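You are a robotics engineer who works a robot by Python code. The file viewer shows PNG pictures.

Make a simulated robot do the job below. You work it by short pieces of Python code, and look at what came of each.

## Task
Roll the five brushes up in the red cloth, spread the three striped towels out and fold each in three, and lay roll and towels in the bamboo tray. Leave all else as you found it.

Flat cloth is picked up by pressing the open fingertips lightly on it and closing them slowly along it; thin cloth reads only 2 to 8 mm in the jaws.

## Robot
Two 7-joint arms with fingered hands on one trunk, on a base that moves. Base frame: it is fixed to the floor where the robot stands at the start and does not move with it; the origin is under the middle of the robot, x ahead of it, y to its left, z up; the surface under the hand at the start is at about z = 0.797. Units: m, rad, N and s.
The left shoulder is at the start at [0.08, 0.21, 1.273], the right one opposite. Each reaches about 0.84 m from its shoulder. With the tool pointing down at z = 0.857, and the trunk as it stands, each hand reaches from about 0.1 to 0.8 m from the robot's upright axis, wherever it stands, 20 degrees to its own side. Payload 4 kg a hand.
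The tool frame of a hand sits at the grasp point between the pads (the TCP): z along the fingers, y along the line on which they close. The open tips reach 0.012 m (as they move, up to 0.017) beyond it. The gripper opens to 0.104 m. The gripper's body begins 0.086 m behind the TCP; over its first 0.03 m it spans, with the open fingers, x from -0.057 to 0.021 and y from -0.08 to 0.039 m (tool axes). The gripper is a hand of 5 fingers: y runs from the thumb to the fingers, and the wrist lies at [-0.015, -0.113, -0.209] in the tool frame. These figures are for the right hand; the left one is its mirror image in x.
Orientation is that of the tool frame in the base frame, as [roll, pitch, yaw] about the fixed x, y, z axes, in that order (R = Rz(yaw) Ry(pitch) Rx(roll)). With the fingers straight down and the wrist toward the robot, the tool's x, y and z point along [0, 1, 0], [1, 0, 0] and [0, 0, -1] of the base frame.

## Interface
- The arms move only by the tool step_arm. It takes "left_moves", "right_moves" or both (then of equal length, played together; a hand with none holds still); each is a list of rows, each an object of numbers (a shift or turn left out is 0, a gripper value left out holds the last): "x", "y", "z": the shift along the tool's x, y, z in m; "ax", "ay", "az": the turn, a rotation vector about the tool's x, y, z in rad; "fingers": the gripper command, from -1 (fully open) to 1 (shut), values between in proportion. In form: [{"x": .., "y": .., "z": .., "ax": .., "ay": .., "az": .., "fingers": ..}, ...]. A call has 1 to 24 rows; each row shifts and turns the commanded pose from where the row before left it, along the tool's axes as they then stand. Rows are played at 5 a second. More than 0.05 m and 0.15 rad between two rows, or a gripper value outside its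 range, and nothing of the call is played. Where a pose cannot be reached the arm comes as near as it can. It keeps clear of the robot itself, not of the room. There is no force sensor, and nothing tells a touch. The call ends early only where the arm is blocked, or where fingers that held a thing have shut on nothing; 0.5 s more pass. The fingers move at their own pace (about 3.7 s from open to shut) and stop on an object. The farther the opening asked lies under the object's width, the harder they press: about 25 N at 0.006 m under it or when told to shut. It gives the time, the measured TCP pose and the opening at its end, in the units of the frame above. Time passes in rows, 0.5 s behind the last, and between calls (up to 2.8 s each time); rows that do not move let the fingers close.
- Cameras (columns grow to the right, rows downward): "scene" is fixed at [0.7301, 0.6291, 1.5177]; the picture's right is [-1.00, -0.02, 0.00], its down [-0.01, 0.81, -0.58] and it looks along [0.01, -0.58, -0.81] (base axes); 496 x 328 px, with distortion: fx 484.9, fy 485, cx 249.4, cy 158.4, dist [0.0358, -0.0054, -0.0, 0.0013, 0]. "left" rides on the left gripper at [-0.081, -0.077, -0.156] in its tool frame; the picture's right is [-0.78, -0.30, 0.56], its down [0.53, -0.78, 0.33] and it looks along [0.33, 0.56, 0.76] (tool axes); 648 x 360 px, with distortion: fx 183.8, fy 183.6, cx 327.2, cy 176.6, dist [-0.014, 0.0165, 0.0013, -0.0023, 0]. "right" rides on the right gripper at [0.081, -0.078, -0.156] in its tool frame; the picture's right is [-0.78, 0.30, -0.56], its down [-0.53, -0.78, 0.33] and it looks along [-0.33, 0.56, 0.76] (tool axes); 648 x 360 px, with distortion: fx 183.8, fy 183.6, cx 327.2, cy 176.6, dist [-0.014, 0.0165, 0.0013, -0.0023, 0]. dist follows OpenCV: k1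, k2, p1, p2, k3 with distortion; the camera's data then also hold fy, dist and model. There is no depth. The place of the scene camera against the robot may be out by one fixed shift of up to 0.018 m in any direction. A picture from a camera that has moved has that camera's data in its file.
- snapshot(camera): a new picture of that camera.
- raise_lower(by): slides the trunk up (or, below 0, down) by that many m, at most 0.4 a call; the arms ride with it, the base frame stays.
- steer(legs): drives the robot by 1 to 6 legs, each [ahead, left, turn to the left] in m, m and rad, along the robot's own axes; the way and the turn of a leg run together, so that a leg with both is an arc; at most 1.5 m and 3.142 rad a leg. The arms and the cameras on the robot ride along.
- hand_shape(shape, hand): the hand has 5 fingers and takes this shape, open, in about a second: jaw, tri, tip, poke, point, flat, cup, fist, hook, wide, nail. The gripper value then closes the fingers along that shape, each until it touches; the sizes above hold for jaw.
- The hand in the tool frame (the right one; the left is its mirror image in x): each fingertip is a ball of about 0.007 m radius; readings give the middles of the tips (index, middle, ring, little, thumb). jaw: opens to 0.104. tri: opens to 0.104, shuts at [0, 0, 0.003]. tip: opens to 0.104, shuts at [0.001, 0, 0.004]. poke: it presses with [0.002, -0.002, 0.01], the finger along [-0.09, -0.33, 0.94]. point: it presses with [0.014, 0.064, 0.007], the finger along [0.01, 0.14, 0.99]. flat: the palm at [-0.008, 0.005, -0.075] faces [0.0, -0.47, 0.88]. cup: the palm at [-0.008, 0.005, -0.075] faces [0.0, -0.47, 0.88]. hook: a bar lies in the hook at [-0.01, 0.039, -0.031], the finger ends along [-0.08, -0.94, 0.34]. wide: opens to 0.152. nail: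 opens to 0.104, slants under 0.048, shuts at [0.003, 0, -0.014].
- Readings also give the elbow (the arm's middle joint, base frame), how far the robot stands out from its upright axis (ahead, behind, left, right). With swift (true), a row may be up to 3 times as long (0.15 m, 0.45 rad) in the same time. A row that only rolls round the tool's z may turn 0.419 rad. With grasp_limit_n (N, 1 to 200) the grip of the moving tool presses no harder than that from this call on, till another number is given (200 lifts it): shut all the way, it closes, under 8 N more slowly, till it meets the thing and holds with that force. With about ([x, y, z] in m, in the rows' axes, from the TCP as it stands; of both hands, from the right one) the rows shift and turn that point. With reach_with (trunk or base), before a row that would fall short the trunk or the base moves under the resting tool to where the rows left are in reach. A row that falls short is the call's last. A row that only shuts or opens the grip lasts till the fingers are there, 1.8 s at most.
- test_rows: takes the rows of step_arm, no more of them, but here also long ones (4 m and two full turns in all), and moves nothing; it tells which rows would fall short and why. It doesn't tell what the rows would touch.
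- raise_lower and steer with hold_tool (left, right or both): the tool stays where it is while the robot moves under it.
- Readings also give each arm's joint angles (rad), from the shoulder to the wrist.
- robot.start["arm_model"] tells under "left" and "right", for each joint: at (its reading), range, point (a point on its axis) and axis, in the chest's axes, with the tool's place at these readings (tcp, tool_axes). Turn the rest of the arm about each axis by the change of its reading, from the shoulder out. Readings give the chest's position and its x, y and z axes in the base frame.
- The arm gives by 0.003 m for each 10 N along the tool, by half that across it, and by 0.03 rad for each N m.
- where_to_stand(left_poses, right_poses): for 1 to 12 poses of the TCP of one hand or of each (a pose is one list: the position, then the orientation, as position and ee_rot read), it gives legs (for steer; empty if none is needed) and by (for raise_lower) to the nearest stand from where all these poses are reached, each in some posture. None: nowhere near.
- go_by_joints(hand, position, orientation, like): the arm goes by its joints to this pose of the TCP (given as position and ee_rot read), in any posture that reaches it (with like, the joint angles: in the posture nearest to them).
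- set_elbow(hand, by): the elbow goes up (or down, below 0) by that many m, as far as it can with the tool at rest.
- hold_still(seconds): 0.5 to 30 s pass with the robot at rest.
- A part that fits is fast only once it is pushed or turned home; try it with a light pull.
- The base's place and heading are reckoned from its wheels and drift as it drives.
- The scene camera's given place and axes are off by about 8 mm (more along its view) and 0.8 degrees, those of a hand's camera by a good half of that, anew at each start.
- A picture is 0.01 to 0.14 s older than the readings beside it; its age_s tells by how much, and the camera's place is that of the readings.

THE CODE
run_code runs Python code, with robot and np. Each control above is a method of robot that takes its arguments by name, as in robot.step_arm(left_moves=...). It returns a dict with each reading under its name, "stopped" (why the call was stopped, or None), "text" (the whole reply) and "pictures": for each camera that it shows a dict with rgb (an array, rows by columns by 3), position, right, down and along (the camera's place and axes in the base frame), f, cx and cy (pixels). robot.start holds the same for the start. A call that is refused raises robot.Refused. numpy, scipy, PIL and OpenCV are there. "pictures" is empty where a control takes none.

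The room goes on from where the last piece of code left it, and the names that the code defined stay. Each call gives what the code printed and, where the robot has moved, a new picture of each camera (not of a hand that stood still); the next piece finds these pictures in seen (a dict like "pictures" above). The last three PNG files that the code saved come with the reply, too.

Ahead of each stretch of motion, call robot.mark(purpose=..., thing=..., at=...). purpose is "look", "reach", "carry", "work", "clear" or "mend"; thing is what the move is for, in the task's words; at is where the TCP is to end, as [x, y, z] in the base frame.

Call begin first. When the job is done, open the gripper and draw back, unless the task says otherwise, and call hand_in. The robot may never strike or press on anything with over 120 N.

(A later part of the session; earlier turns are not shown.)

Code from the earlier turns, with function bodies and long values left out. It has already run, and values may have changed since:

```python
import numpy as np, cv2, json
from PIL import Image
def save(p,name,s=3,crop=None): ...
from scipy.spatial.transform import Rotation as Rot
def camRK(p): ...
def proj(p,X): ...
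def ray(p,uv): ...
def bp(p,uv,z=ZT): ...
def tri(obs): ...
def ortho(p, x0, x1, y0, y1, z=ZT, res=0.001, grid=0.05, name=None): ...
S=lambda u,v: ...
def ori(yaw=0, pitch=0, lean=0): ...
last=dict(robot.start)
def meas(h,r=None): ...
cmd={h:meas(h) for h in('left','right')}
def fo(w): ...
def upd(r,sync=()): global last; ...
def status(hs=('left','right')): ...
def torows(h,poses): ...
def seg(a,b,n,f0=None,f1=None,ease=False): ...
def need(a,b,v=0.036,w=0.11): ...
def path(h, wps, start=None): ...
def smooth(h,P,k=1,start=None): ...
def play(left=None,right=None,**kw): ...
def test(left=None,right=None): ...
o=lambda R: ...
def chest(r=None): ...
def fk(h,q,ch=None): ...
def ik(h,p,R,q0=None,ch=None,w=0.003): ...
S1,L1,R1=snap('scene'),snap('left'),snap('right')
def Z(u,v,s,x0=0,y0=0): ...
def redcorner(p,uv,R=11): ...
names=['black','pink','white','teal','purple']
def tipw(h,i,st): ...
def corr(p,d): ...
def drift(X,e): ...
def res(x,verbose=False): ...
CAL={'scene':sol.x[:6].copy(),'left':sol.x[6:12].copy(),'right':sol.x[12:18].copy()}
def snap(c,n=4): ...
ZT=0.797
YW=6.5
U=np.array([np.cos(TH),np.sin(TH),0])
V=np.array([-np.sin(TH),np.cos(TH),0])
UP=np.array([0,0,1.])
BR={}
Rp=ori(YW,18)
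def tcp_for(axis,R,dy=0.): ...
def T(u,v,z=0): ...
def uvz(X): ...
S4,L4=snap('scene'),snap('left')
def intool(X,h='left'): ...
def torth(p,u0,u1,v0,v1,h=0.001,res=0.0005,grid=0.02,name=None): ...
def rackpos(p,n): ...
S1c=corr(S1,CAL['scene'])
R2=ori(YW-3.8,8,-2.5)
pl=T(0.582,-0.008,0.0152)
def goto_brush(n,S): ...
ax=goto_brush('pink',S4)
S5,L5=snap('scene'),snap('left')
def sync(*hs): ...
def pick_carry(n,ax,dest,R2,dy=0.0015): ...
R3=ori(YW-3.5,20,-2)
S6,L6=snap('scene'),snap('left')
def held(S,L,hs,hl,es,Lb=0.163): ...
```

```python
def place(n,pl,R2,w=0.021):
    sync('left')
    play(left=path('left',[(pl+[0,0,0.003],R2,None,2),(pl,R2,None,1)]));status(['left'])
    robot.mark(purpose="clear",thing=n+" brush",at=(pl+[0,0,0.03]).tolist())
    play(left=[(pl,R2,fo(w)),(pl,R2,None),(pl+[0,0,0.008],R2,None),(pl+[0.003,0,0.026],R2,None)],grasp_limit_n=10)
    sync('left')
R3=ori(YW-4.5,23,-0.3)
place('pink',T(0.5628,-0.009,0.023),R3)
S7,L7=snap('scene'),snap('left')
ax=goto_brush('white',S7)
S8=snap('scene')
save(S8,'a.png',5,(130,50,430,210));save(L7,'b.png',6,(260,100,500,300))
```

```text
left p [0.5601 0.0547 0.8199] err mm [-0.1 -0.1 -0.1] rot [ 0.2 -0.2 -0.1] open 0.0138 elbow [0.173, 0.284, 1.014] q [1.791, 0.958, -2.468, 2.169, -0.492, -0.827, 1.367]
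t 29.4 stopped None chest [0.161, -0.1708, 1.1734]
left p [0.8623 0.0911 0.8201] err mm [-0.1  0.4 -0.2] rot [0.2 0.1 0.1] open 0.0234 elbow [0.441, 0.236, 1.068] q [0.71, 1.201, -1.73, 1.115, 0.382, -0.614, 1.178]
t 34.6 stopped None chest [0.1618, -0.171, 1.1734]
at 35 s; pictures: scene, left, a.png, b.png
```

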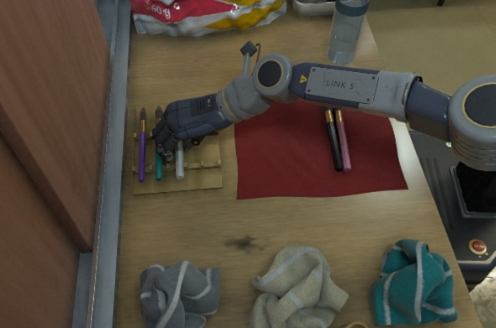

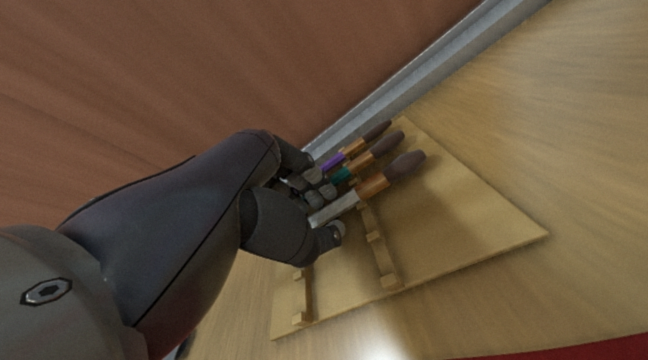

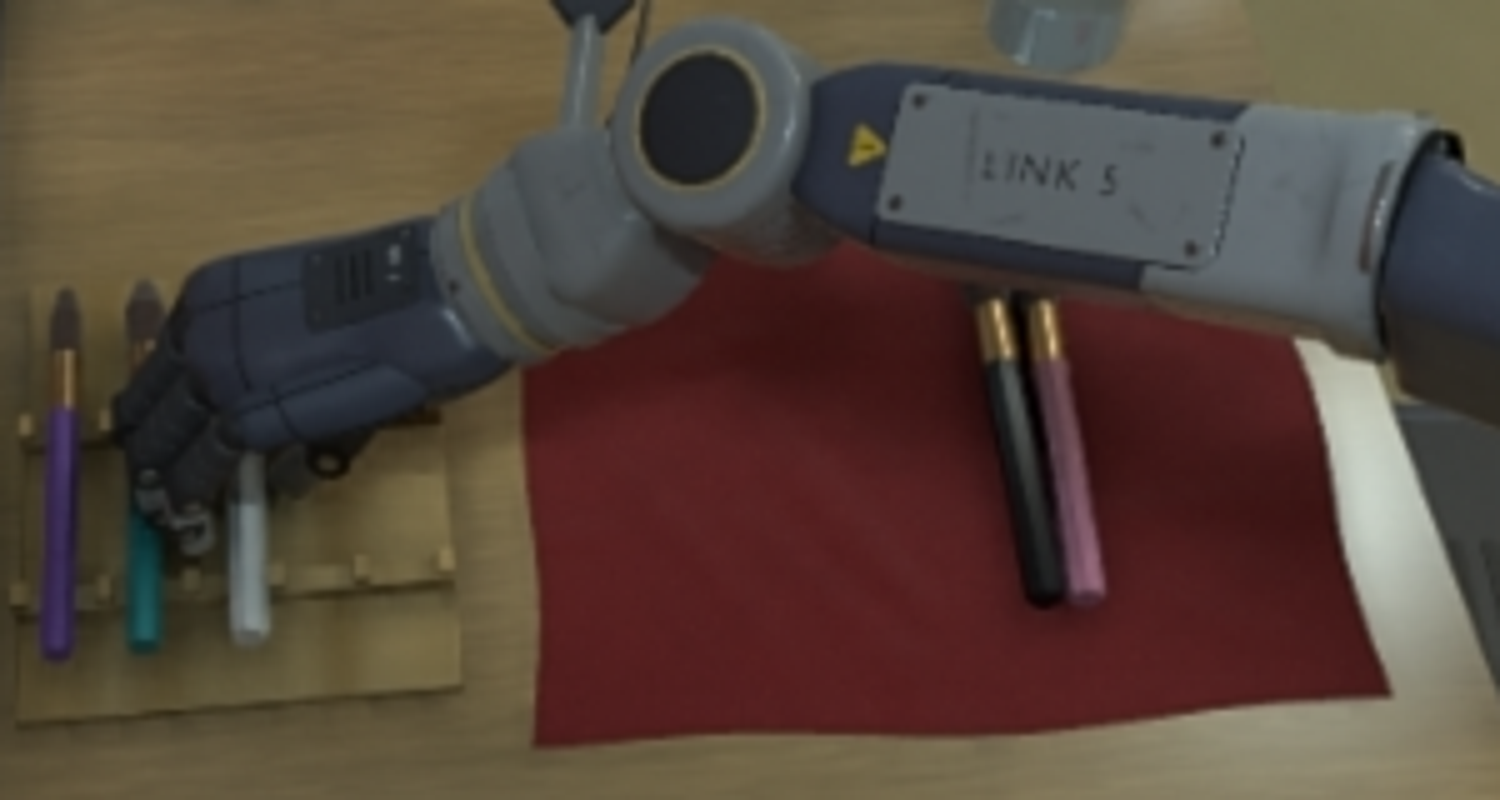

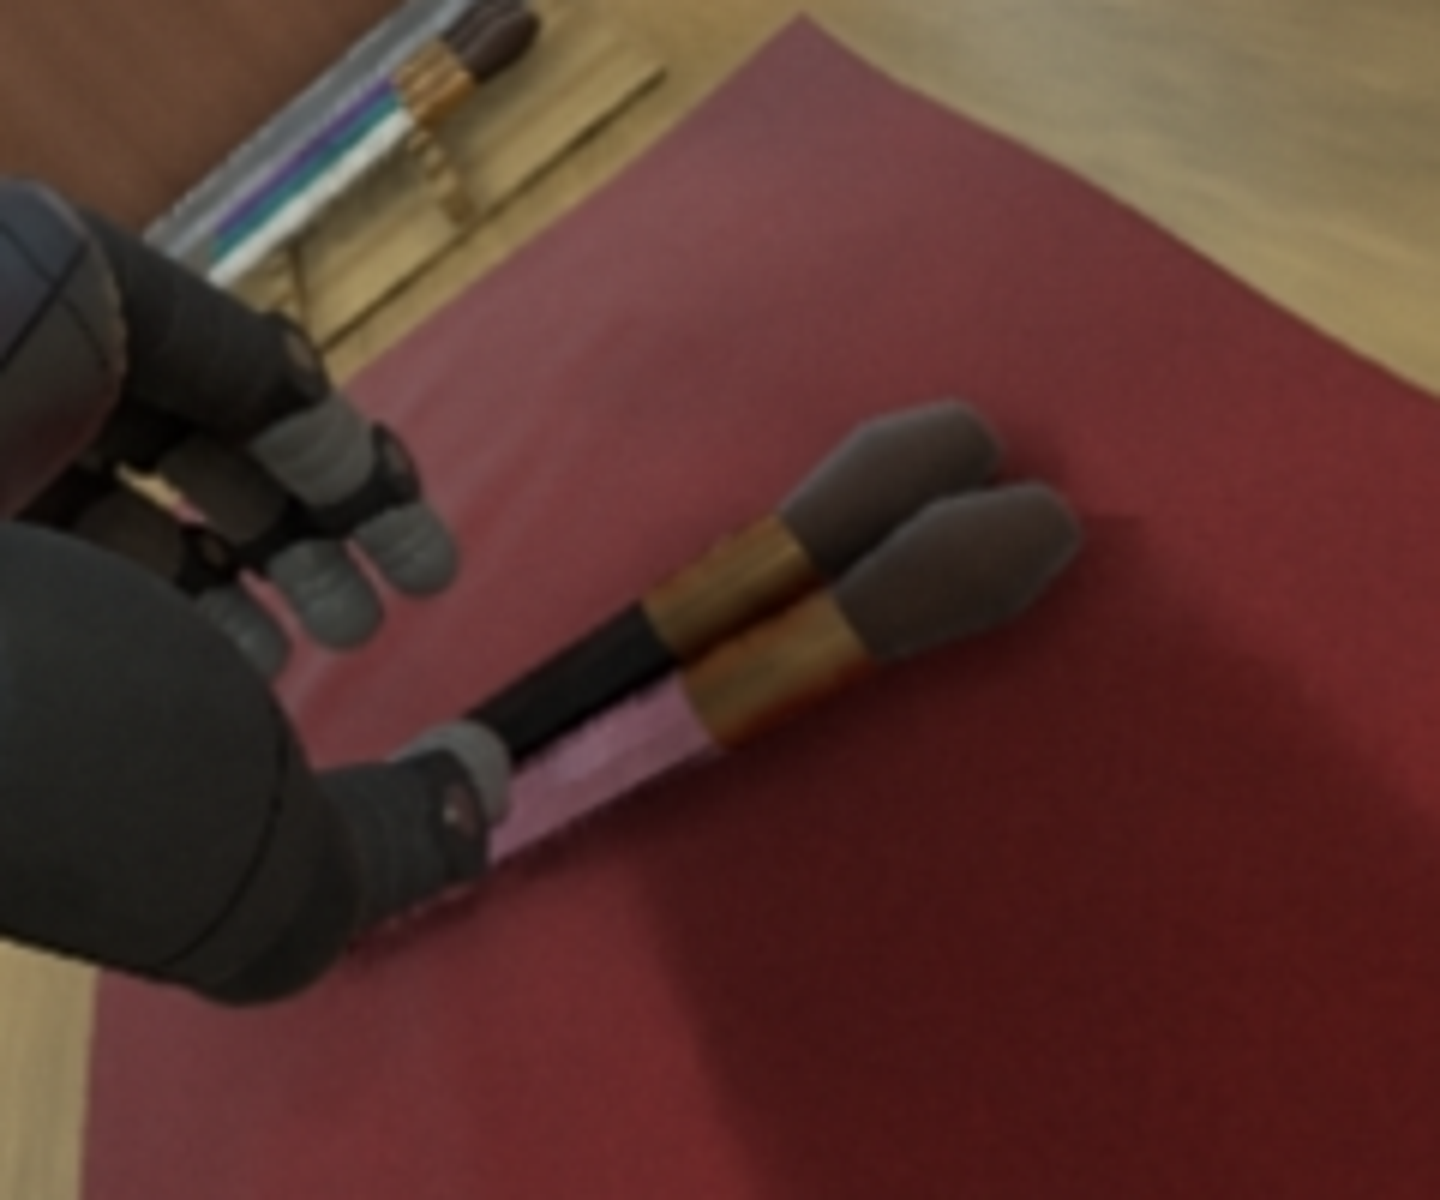

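```python
print('pink',uvz(bp(S8,[Z(1088,592,5,130,50),Z(1050,368,5,130,50),Z(1041,305,5,130,50)],ZT+0.0105)))
print(rackpos(S8,'white'),rackpos(S8,'teal'))
R3=ori(YW-5,23,-0.3)
pick_carry('white',ax,T(0.549,-0.009,0.034),R3,0.0045)
S6,L6=snap('scene'),snap('left')
save(S6,'a.png',8,(270,60,420,200));save(L6,'b.png',6,(260,100,500,300))
```

```text
pink [[ 0.5687  0.0652  0.0105]
 [ 0.5611 -0.0374  0.0105]
 [ 0.5581 -0.0688  0.0105]]
(np.float64(0.8645344413160809), np.float64(0.8693131892028896)) (np.float64(0.9003102334484265), np.float64(0.8962002967954659))
0.0129 [[-0.0061, 0.0127, 0.0035], [0.0113, 0.0132, 0.0038], [0.0287, 0.0124, 0.0008], [0.0427, 0.0098, -0.0123], [-0.0002, -0.0124, 0.0022]]
left p [0.5467 0.0525 0.8306] err mm [ 0.2 -0.7 -0.4] rot [ 0.2 -0.2 -0.4] open 0.0114 elbow [0.215, 0.315, 1.059] q [1.621, 1.122, -2.515, 2.227, -0.555, -0.953, 1.618]
t 38.8 stopped None chest [0.1612, -0.1707, 1.1737]
at 39 s; pictures: scene, left, a.png, b.png
```

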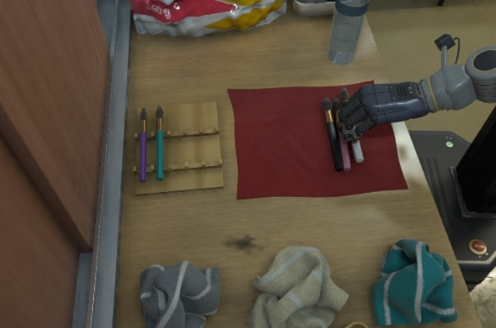

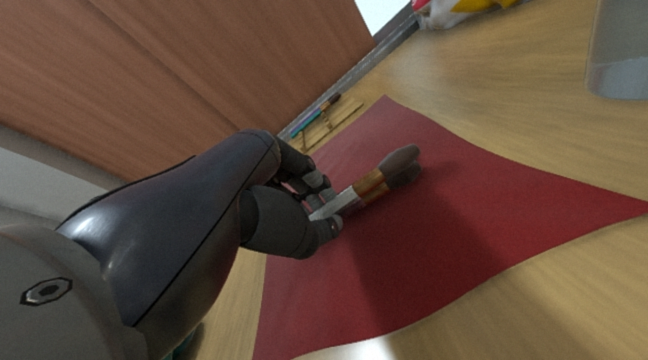

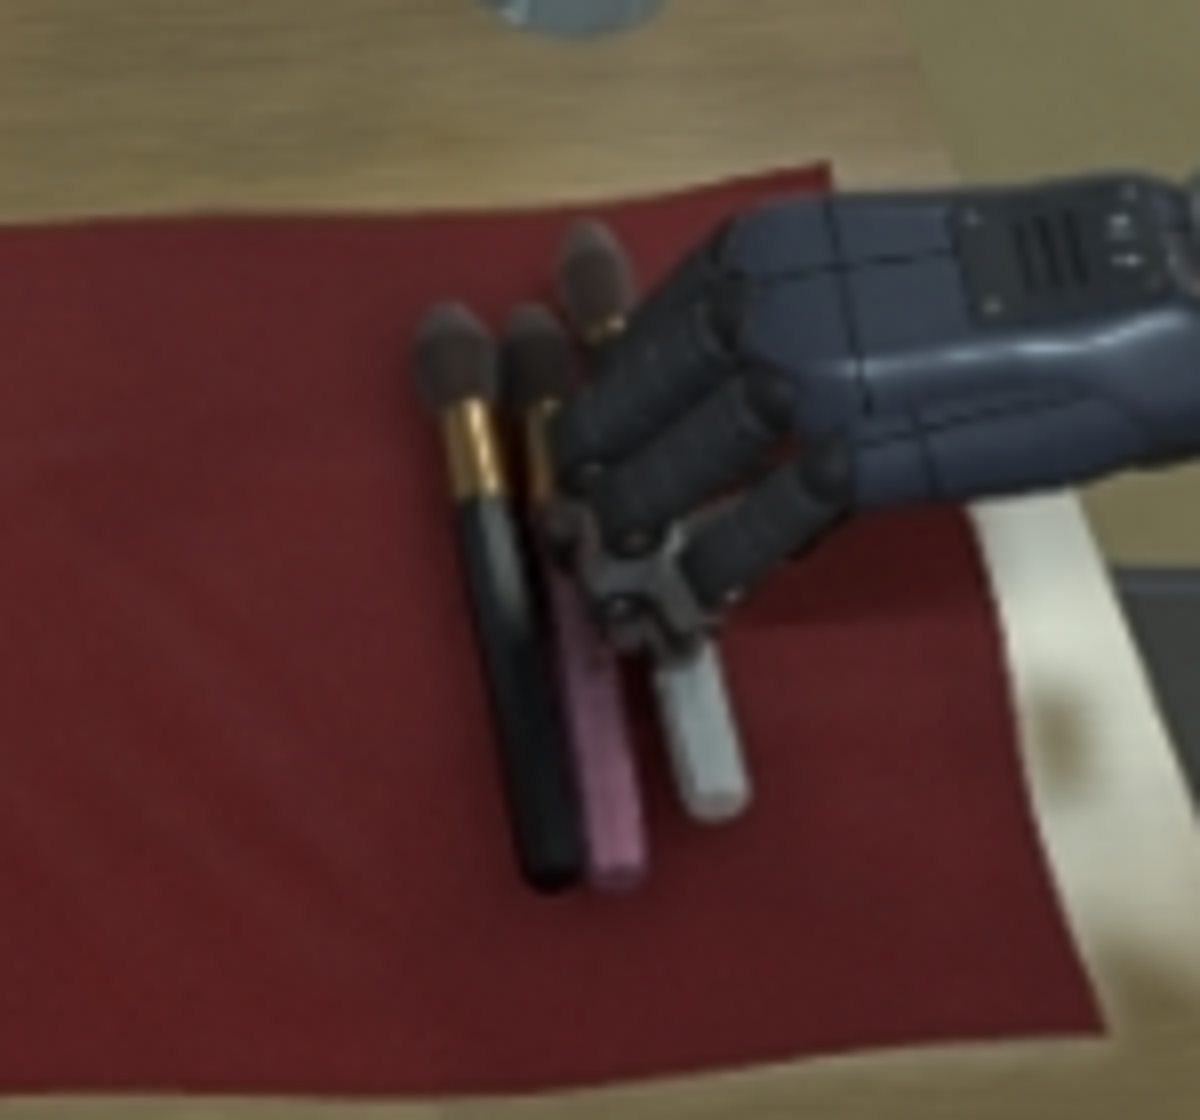

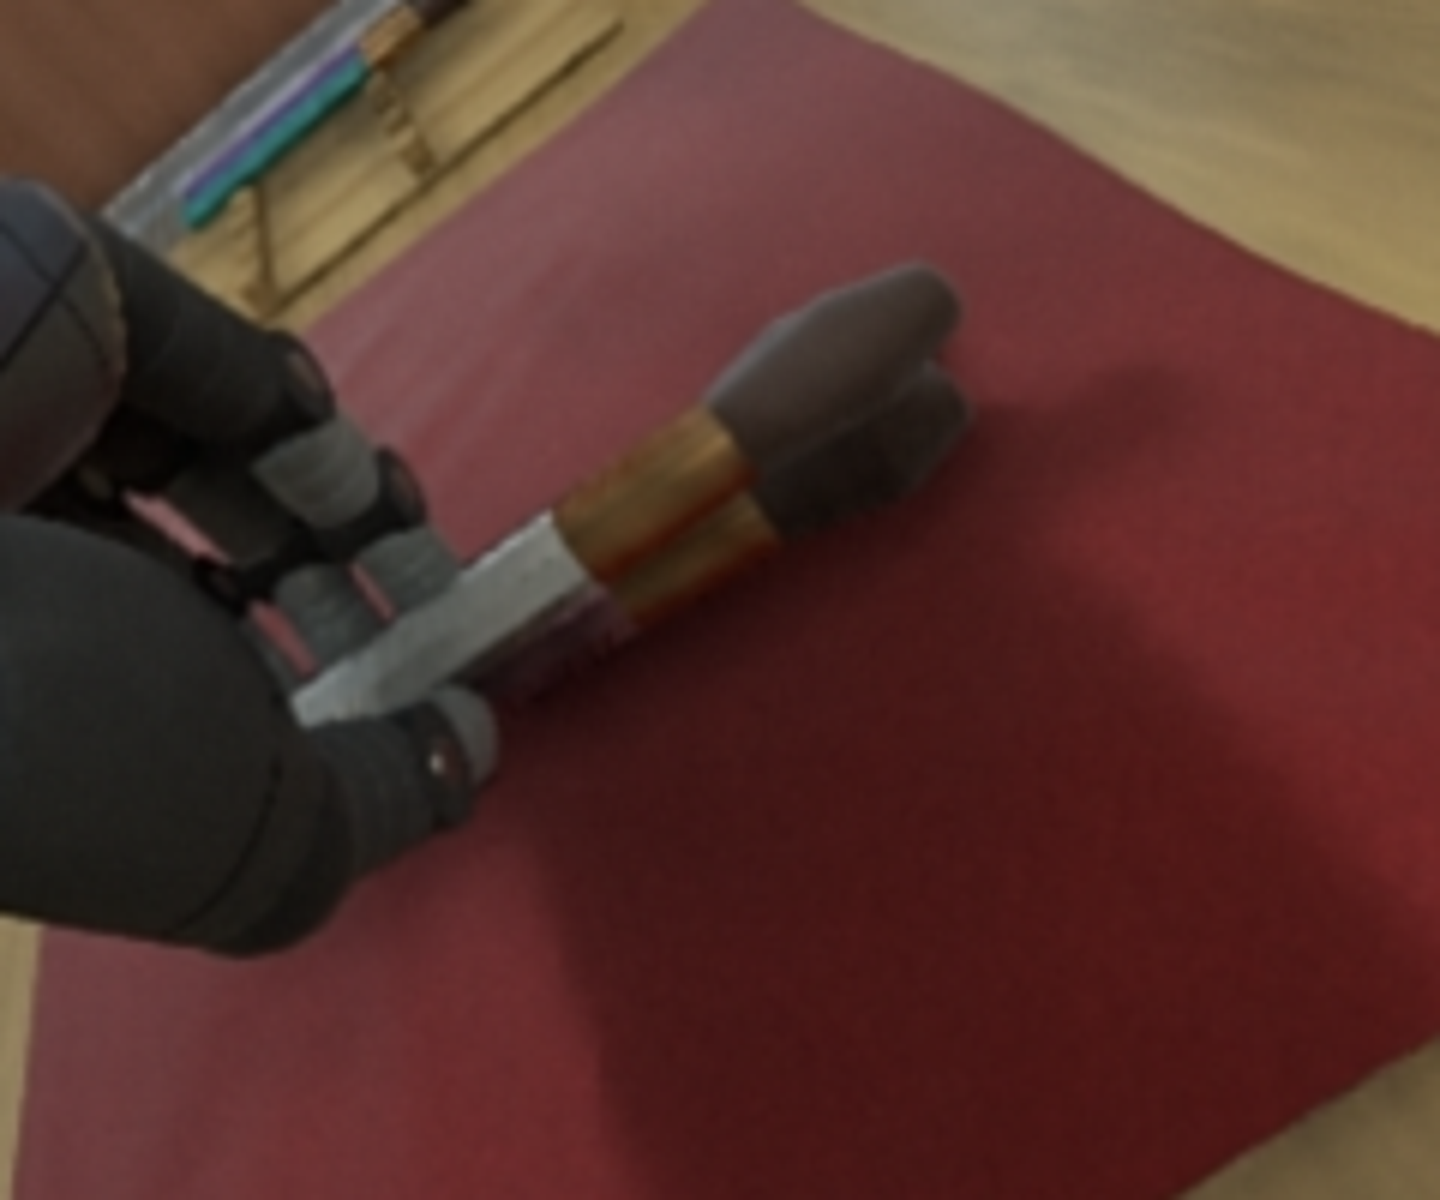

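```python
Hp,Ep=held(S6,L6,Z(588,240,8,270,60),Z(932,290,6,260,100),Z(717,800,8,270,60))
def align(Hc,Ec,Ht,Et):
    a=(Ec-Hc)/np.linalg.norm(Ec-Hc);b=(Et-Ht)/np.linalg.norm(Et-Ht);ax_=np.cross(a,b)
    Q=Rot.from_rotvec(ax_/np.linalg.norm(ax_)*np.arcsin(np.linalg.norm(ax_))).as_matrix()
    p,R=meas('left');return (Ht+Et)/2+Q@(p-(Hc+Ec)/2),Q@R
pl,R3=align(Hp,Ep,T(0.5405,-0.097,0.0245),T(0.5545,0.065,0.0228));print(uvz(pl))
place('white',pl,R3)
S7,L7=snap('scene'),snap('left')
def goto_brush(n,S,dy=0.001):
    print(rackpos(S,n),rackpos(S1c,n))
    d=np.mean(rackpos(S,n))-np.mean(rackpos(S1c,n));ax=BR[n]+U*d;g=tcp_for(ax,Rp,dy)
    robot.mark(purpose="reach",thing=n+" brush",at=g.tolist())
    a=cmd['left'];m=int(np.ceil(np.linalg.norm(g-a[0])/0.04))
    P=path('left',[(a[0]+U*0.03+[0,0,0.018],None,0.021,1),(g+[-0.012,0,0.042],Rp,None,m),(g+[0,0,0.024],Rp,None,1)])
    P=smooth('left',P)+seg((g+[0,0,0.024],Rp),(g+[0,0,0.012],Rp),2)+seg((g+[0,0,0.012],Rp),(g,Rp),3)
    play(left=P);status(['left']);return ax
ax=goto_brush('teal',S7)
S8=snap('scene');L8=snap('left')
save(S8,'a.png',5,(110,50,410,210));save(L7,'b.png',6,(260,100,500,300));save(L8,'c.png',5,(220,80,480,320))
```

```text
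head [ 0.5463 -0.0996  0.037 ] [0.0011, 0.0011] tool [-0.0899  0.0054 -0.0003] end [0.5509 0.0634 0.0317] [ 0.073  -0.0045 -0.0007]
[ 0.5485 -0.0076  0.0231]
left p [0.5451 0.0547 0.8197] err mm [-0.7  0.2 -0.4] rot [-0.1 -0.1  0.2] open 0.0114 elbow [0.212, 0.318, 1.066] q [1.632, 1.148, -2.541, 2.19, -0.607, -0.869, 1.635]
t 39.9 stopped None chest [0.1611, -0.1707, 1.1736]
(np.float64(0.8983502425947317), np.float64(0.8989944153709938)) (np.float64(0.9001155819722831), np.float64(0.9005065780408923))
left p [0.8926 0.096  0.8212] err mm [0.6 1.4 0.3] rot [-0.1  0.  -0.1] open 0.0207 elbow [0.474, 0.217, 1.11] q [0.59, 1.335, -1.929, 0.951, 0.511, -0.485, 1.33]
t 45.4 stopped None chest [0.1625, -0.1709, 1.1737]
at 45 s; pictures: scene, left, a.png, b.png, c.png
```

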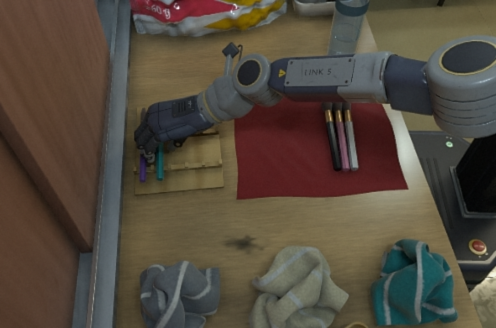

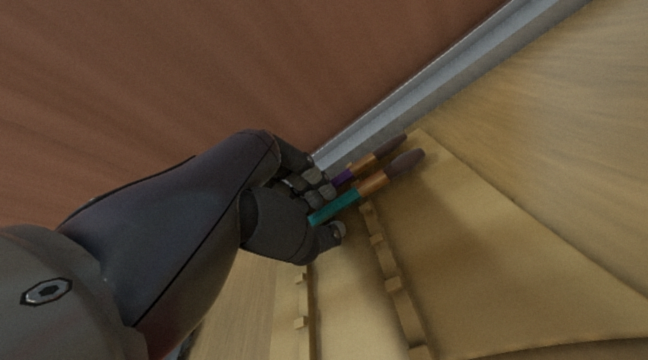

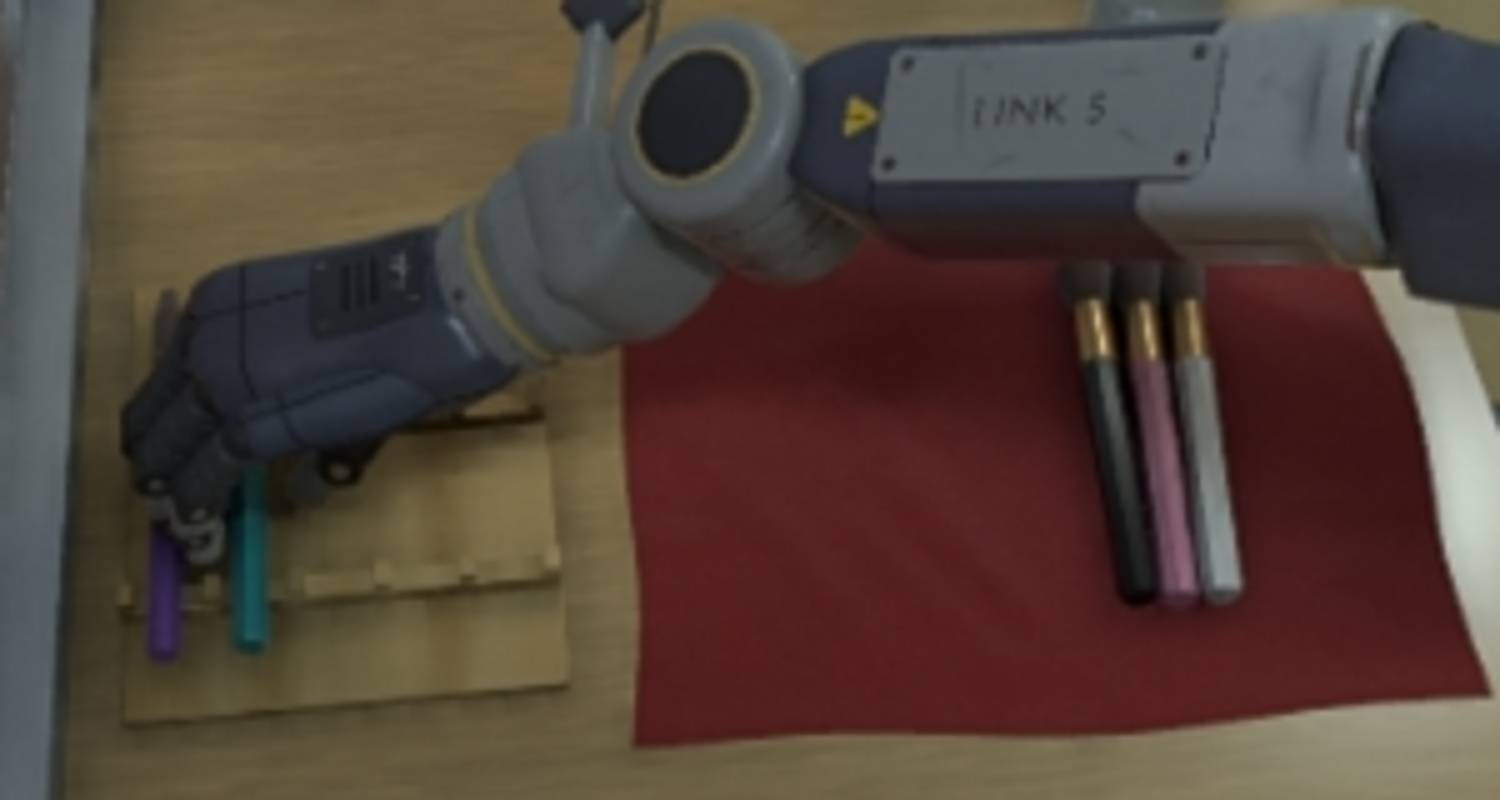

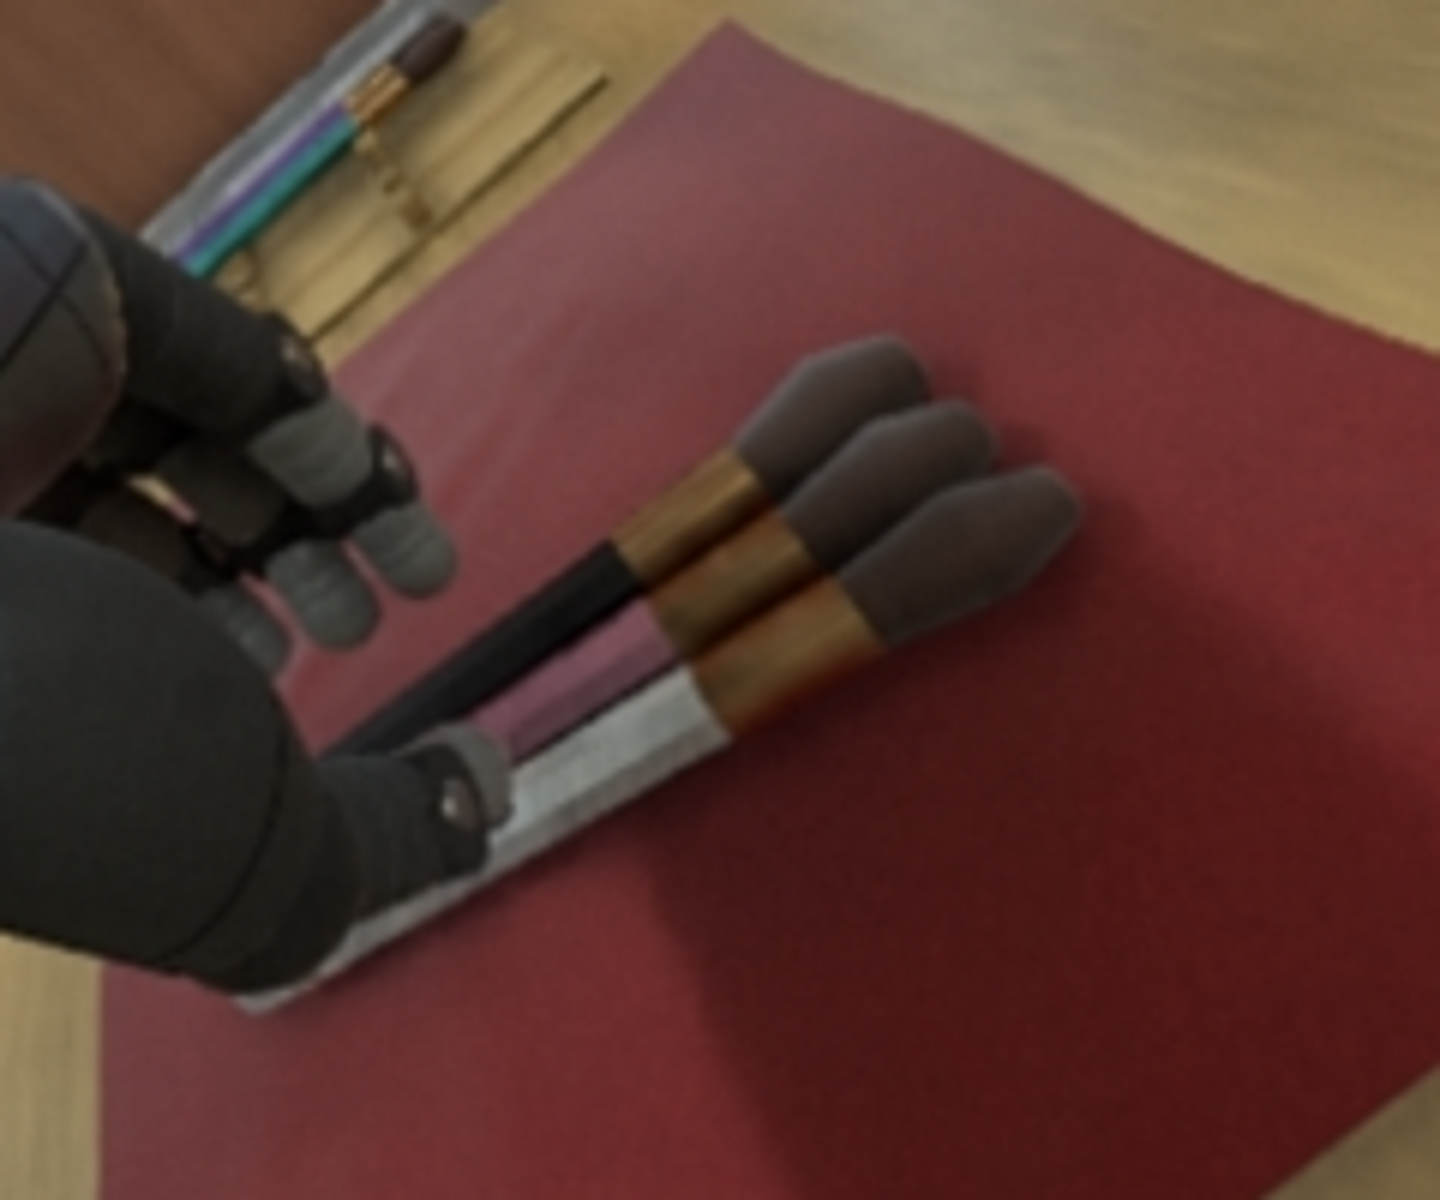

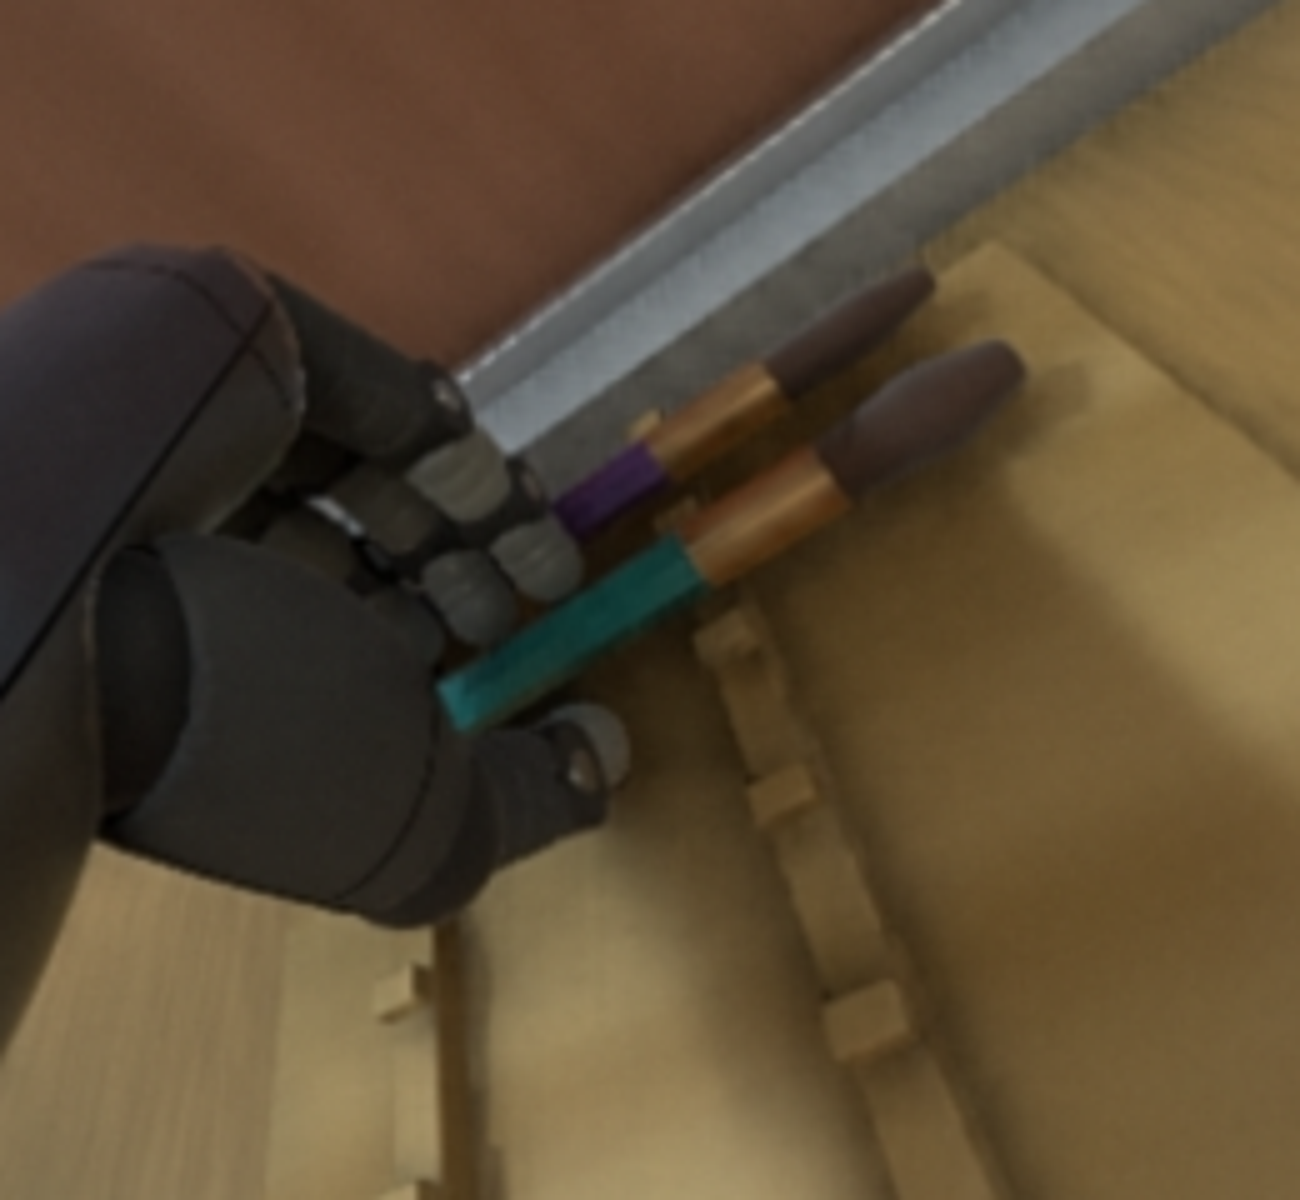

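```python
for n,pts in(('black',[(1137,592),(1103,368),(1093,305)]),('pink',[(1180,595),(1149,368),(1141,305)]),('white',[(1222,590),(1196,365),(1187,303)])):
    print(n,uvz(bp(S8,[Z(*q,5,110,50) for q in pts],ZT+0.0105)).round(4).tolist())
R3=ori(YW-6,4,-0.3)
pick_carry('teal',ax,T(0.5715,-0.009,0.040),R3,0.001)
S6,L6=snap('scene'),snap('left')
save(S6,'a.png',8,(270,60,420,200));save(L6,'b.png',6,(260,100,500,300))
```

```text
black [[0.5867, 0.0636, 0.0105], [0.5789, -0.039, 0.0105], [0.5766, -0.0704, 0.0105]]
pink [[0.5718, 0.0662, 0.0105], [0.5615, -0.0374, 0.0105], [0.5581, -0.0688, 0.0105]]
white [[0.5565, 0.0654, 0.0105], [0.5434, -0.0373, 0.0105], [0.5402, -0.0682, 0.0105]]
0.0093 [[-0.006, 0.0129, 0.0034], [0.0103, 0.0109, 0.0043], [0.0277, 0.0102, -0.0001], [0.0429, 0.0099, -0.0114], [-0.0013, -0.0109, 0.0031]]
left p [0.5686 0.0554 0.8373] err mm [-0.2 -0.4  0.3] rot [ 0.   0.3 -0.3] open 0.0078 elbow [0.327, 0.325, 1.147] q [1.223, 1.447, -2.169, 2.182, 0.305, -0.976, 1.504]
t 49.9 stopped None chest [0.1614, -0.1706, 1.1724]
at 50 s; pictures: scene, left, a.png, b.png
```

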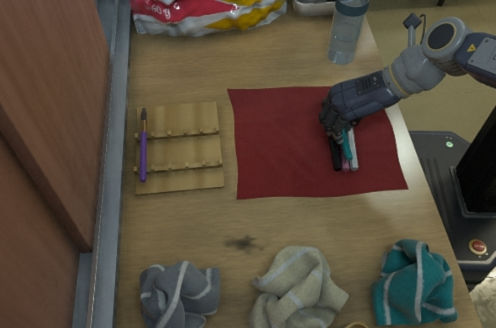

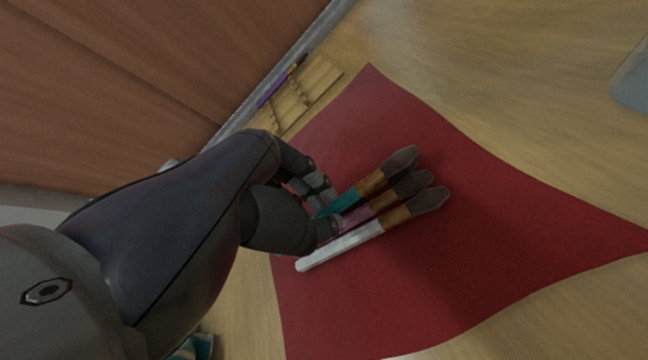

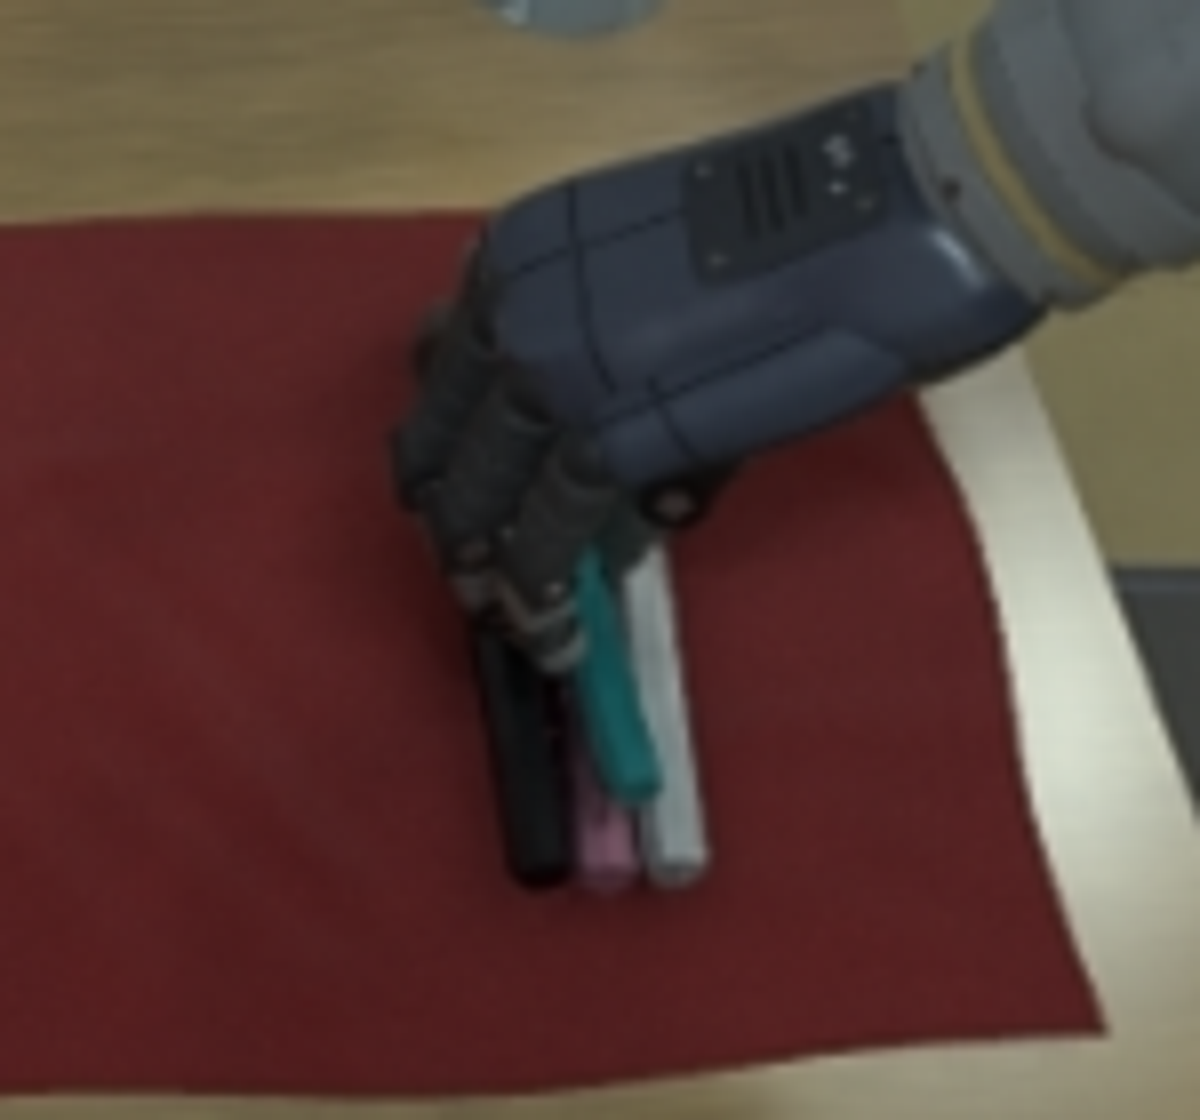

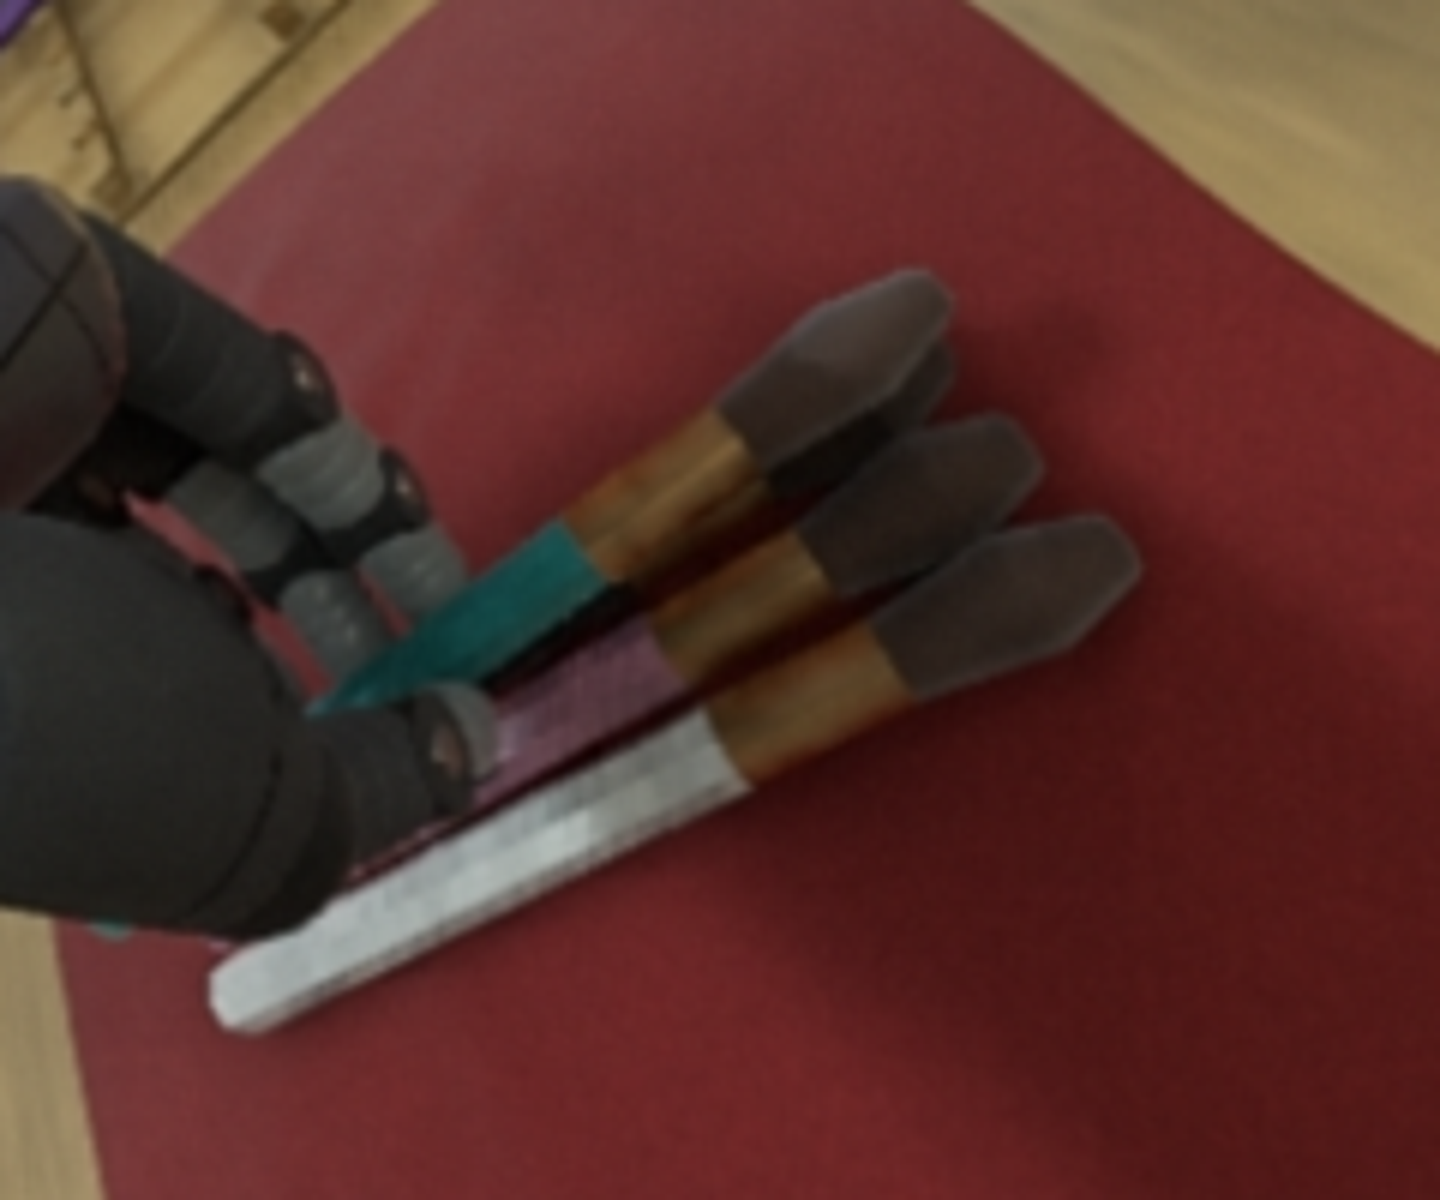

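```python
def held2(S,L,hl,es,Lb=0.163):
    c,v=ray(L,hl);v=v[0];p,R=meas('left');t=(-0.0895-(R.T@(c-p))[0])/(R.T@v)[0];Ht=c+t*v
    c,v=ray(S,es);v=v[0];ts=np.linspace(0.7,1.1,4001);X=c+ts[:,None]*v;d=np.linalg.norm(X-Ht,axis=1)
    k=np.where(np.abs(d-Lb)<0.0002)[0];k=k[np.argmin(np.abs(X[k,2]-Ht[2]))]
    print('head',uvz(Ht),intool(Ht),'end',uvz(X[k]),intool(X[k]));return Ht,X[k]
Hp,Ep=held2(S6,L6,Z(930,292,6,260,100),Z(637,788,8,270,60))
pl,R3=align(Hp,Ep,T(0.5655,-0.097,0.0285),T(0.5793,0.065,0.0265));print(uvz(pl))
place('teal',pl,R3)
S7,L7=snap('scene'),snap('left')
ax=goto_brush('purple',S7)
S8=snap('scene');L8=snap('left')
save(S8,'a.png',5,(110,50,410,210));save(L7,'b.png',6,(260,100,500,300));save(L8,'c.png',5,(220,80,480,320))
```

```text
head [ 0.5645 -0.0986  0.0464] [-0.0895  0.0026 -0.006 ] end [0.5704 0.0644 0.04  ] [ 0.0732 -0.0081 -0.0003]
[ 0.5766 -0.0083  0.0248]
left p [0.5742 0.0566 0.8243] err mm [ 0.4 -0.4  2.5] rot [-0.1 -0.2  0.2] open 0.0078 elbow [0.331, 0.323, 1.143] q [1.21, 1.431, -2.199, 2.133, 0.274, -0.923, 1.468]
t 50.9 stopped None chest [0.1607, -0.1709, 1.1726]
(np.float64(0.927250188019067), np.float64(0.9282673891281209)) (np.float64(0.9295509062539061), np.float64(0.9300278597026091))
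left p [0.9221 0.0983 0.8221] err mm [ 1.  -0.1  1.2] rot [-0.3  0.1 -0.2] open 0.0192 elbow [0.492, 0.192, 1.113] q [0.487, 1.342, -1.951, 0.764, 0.667, -0.403, 1.225]
t 57.0 stopped None chest [0.1626, -0.171, 1.1738]
at 57 s; pictures: scene, left, a.png, b.png, c.png
```

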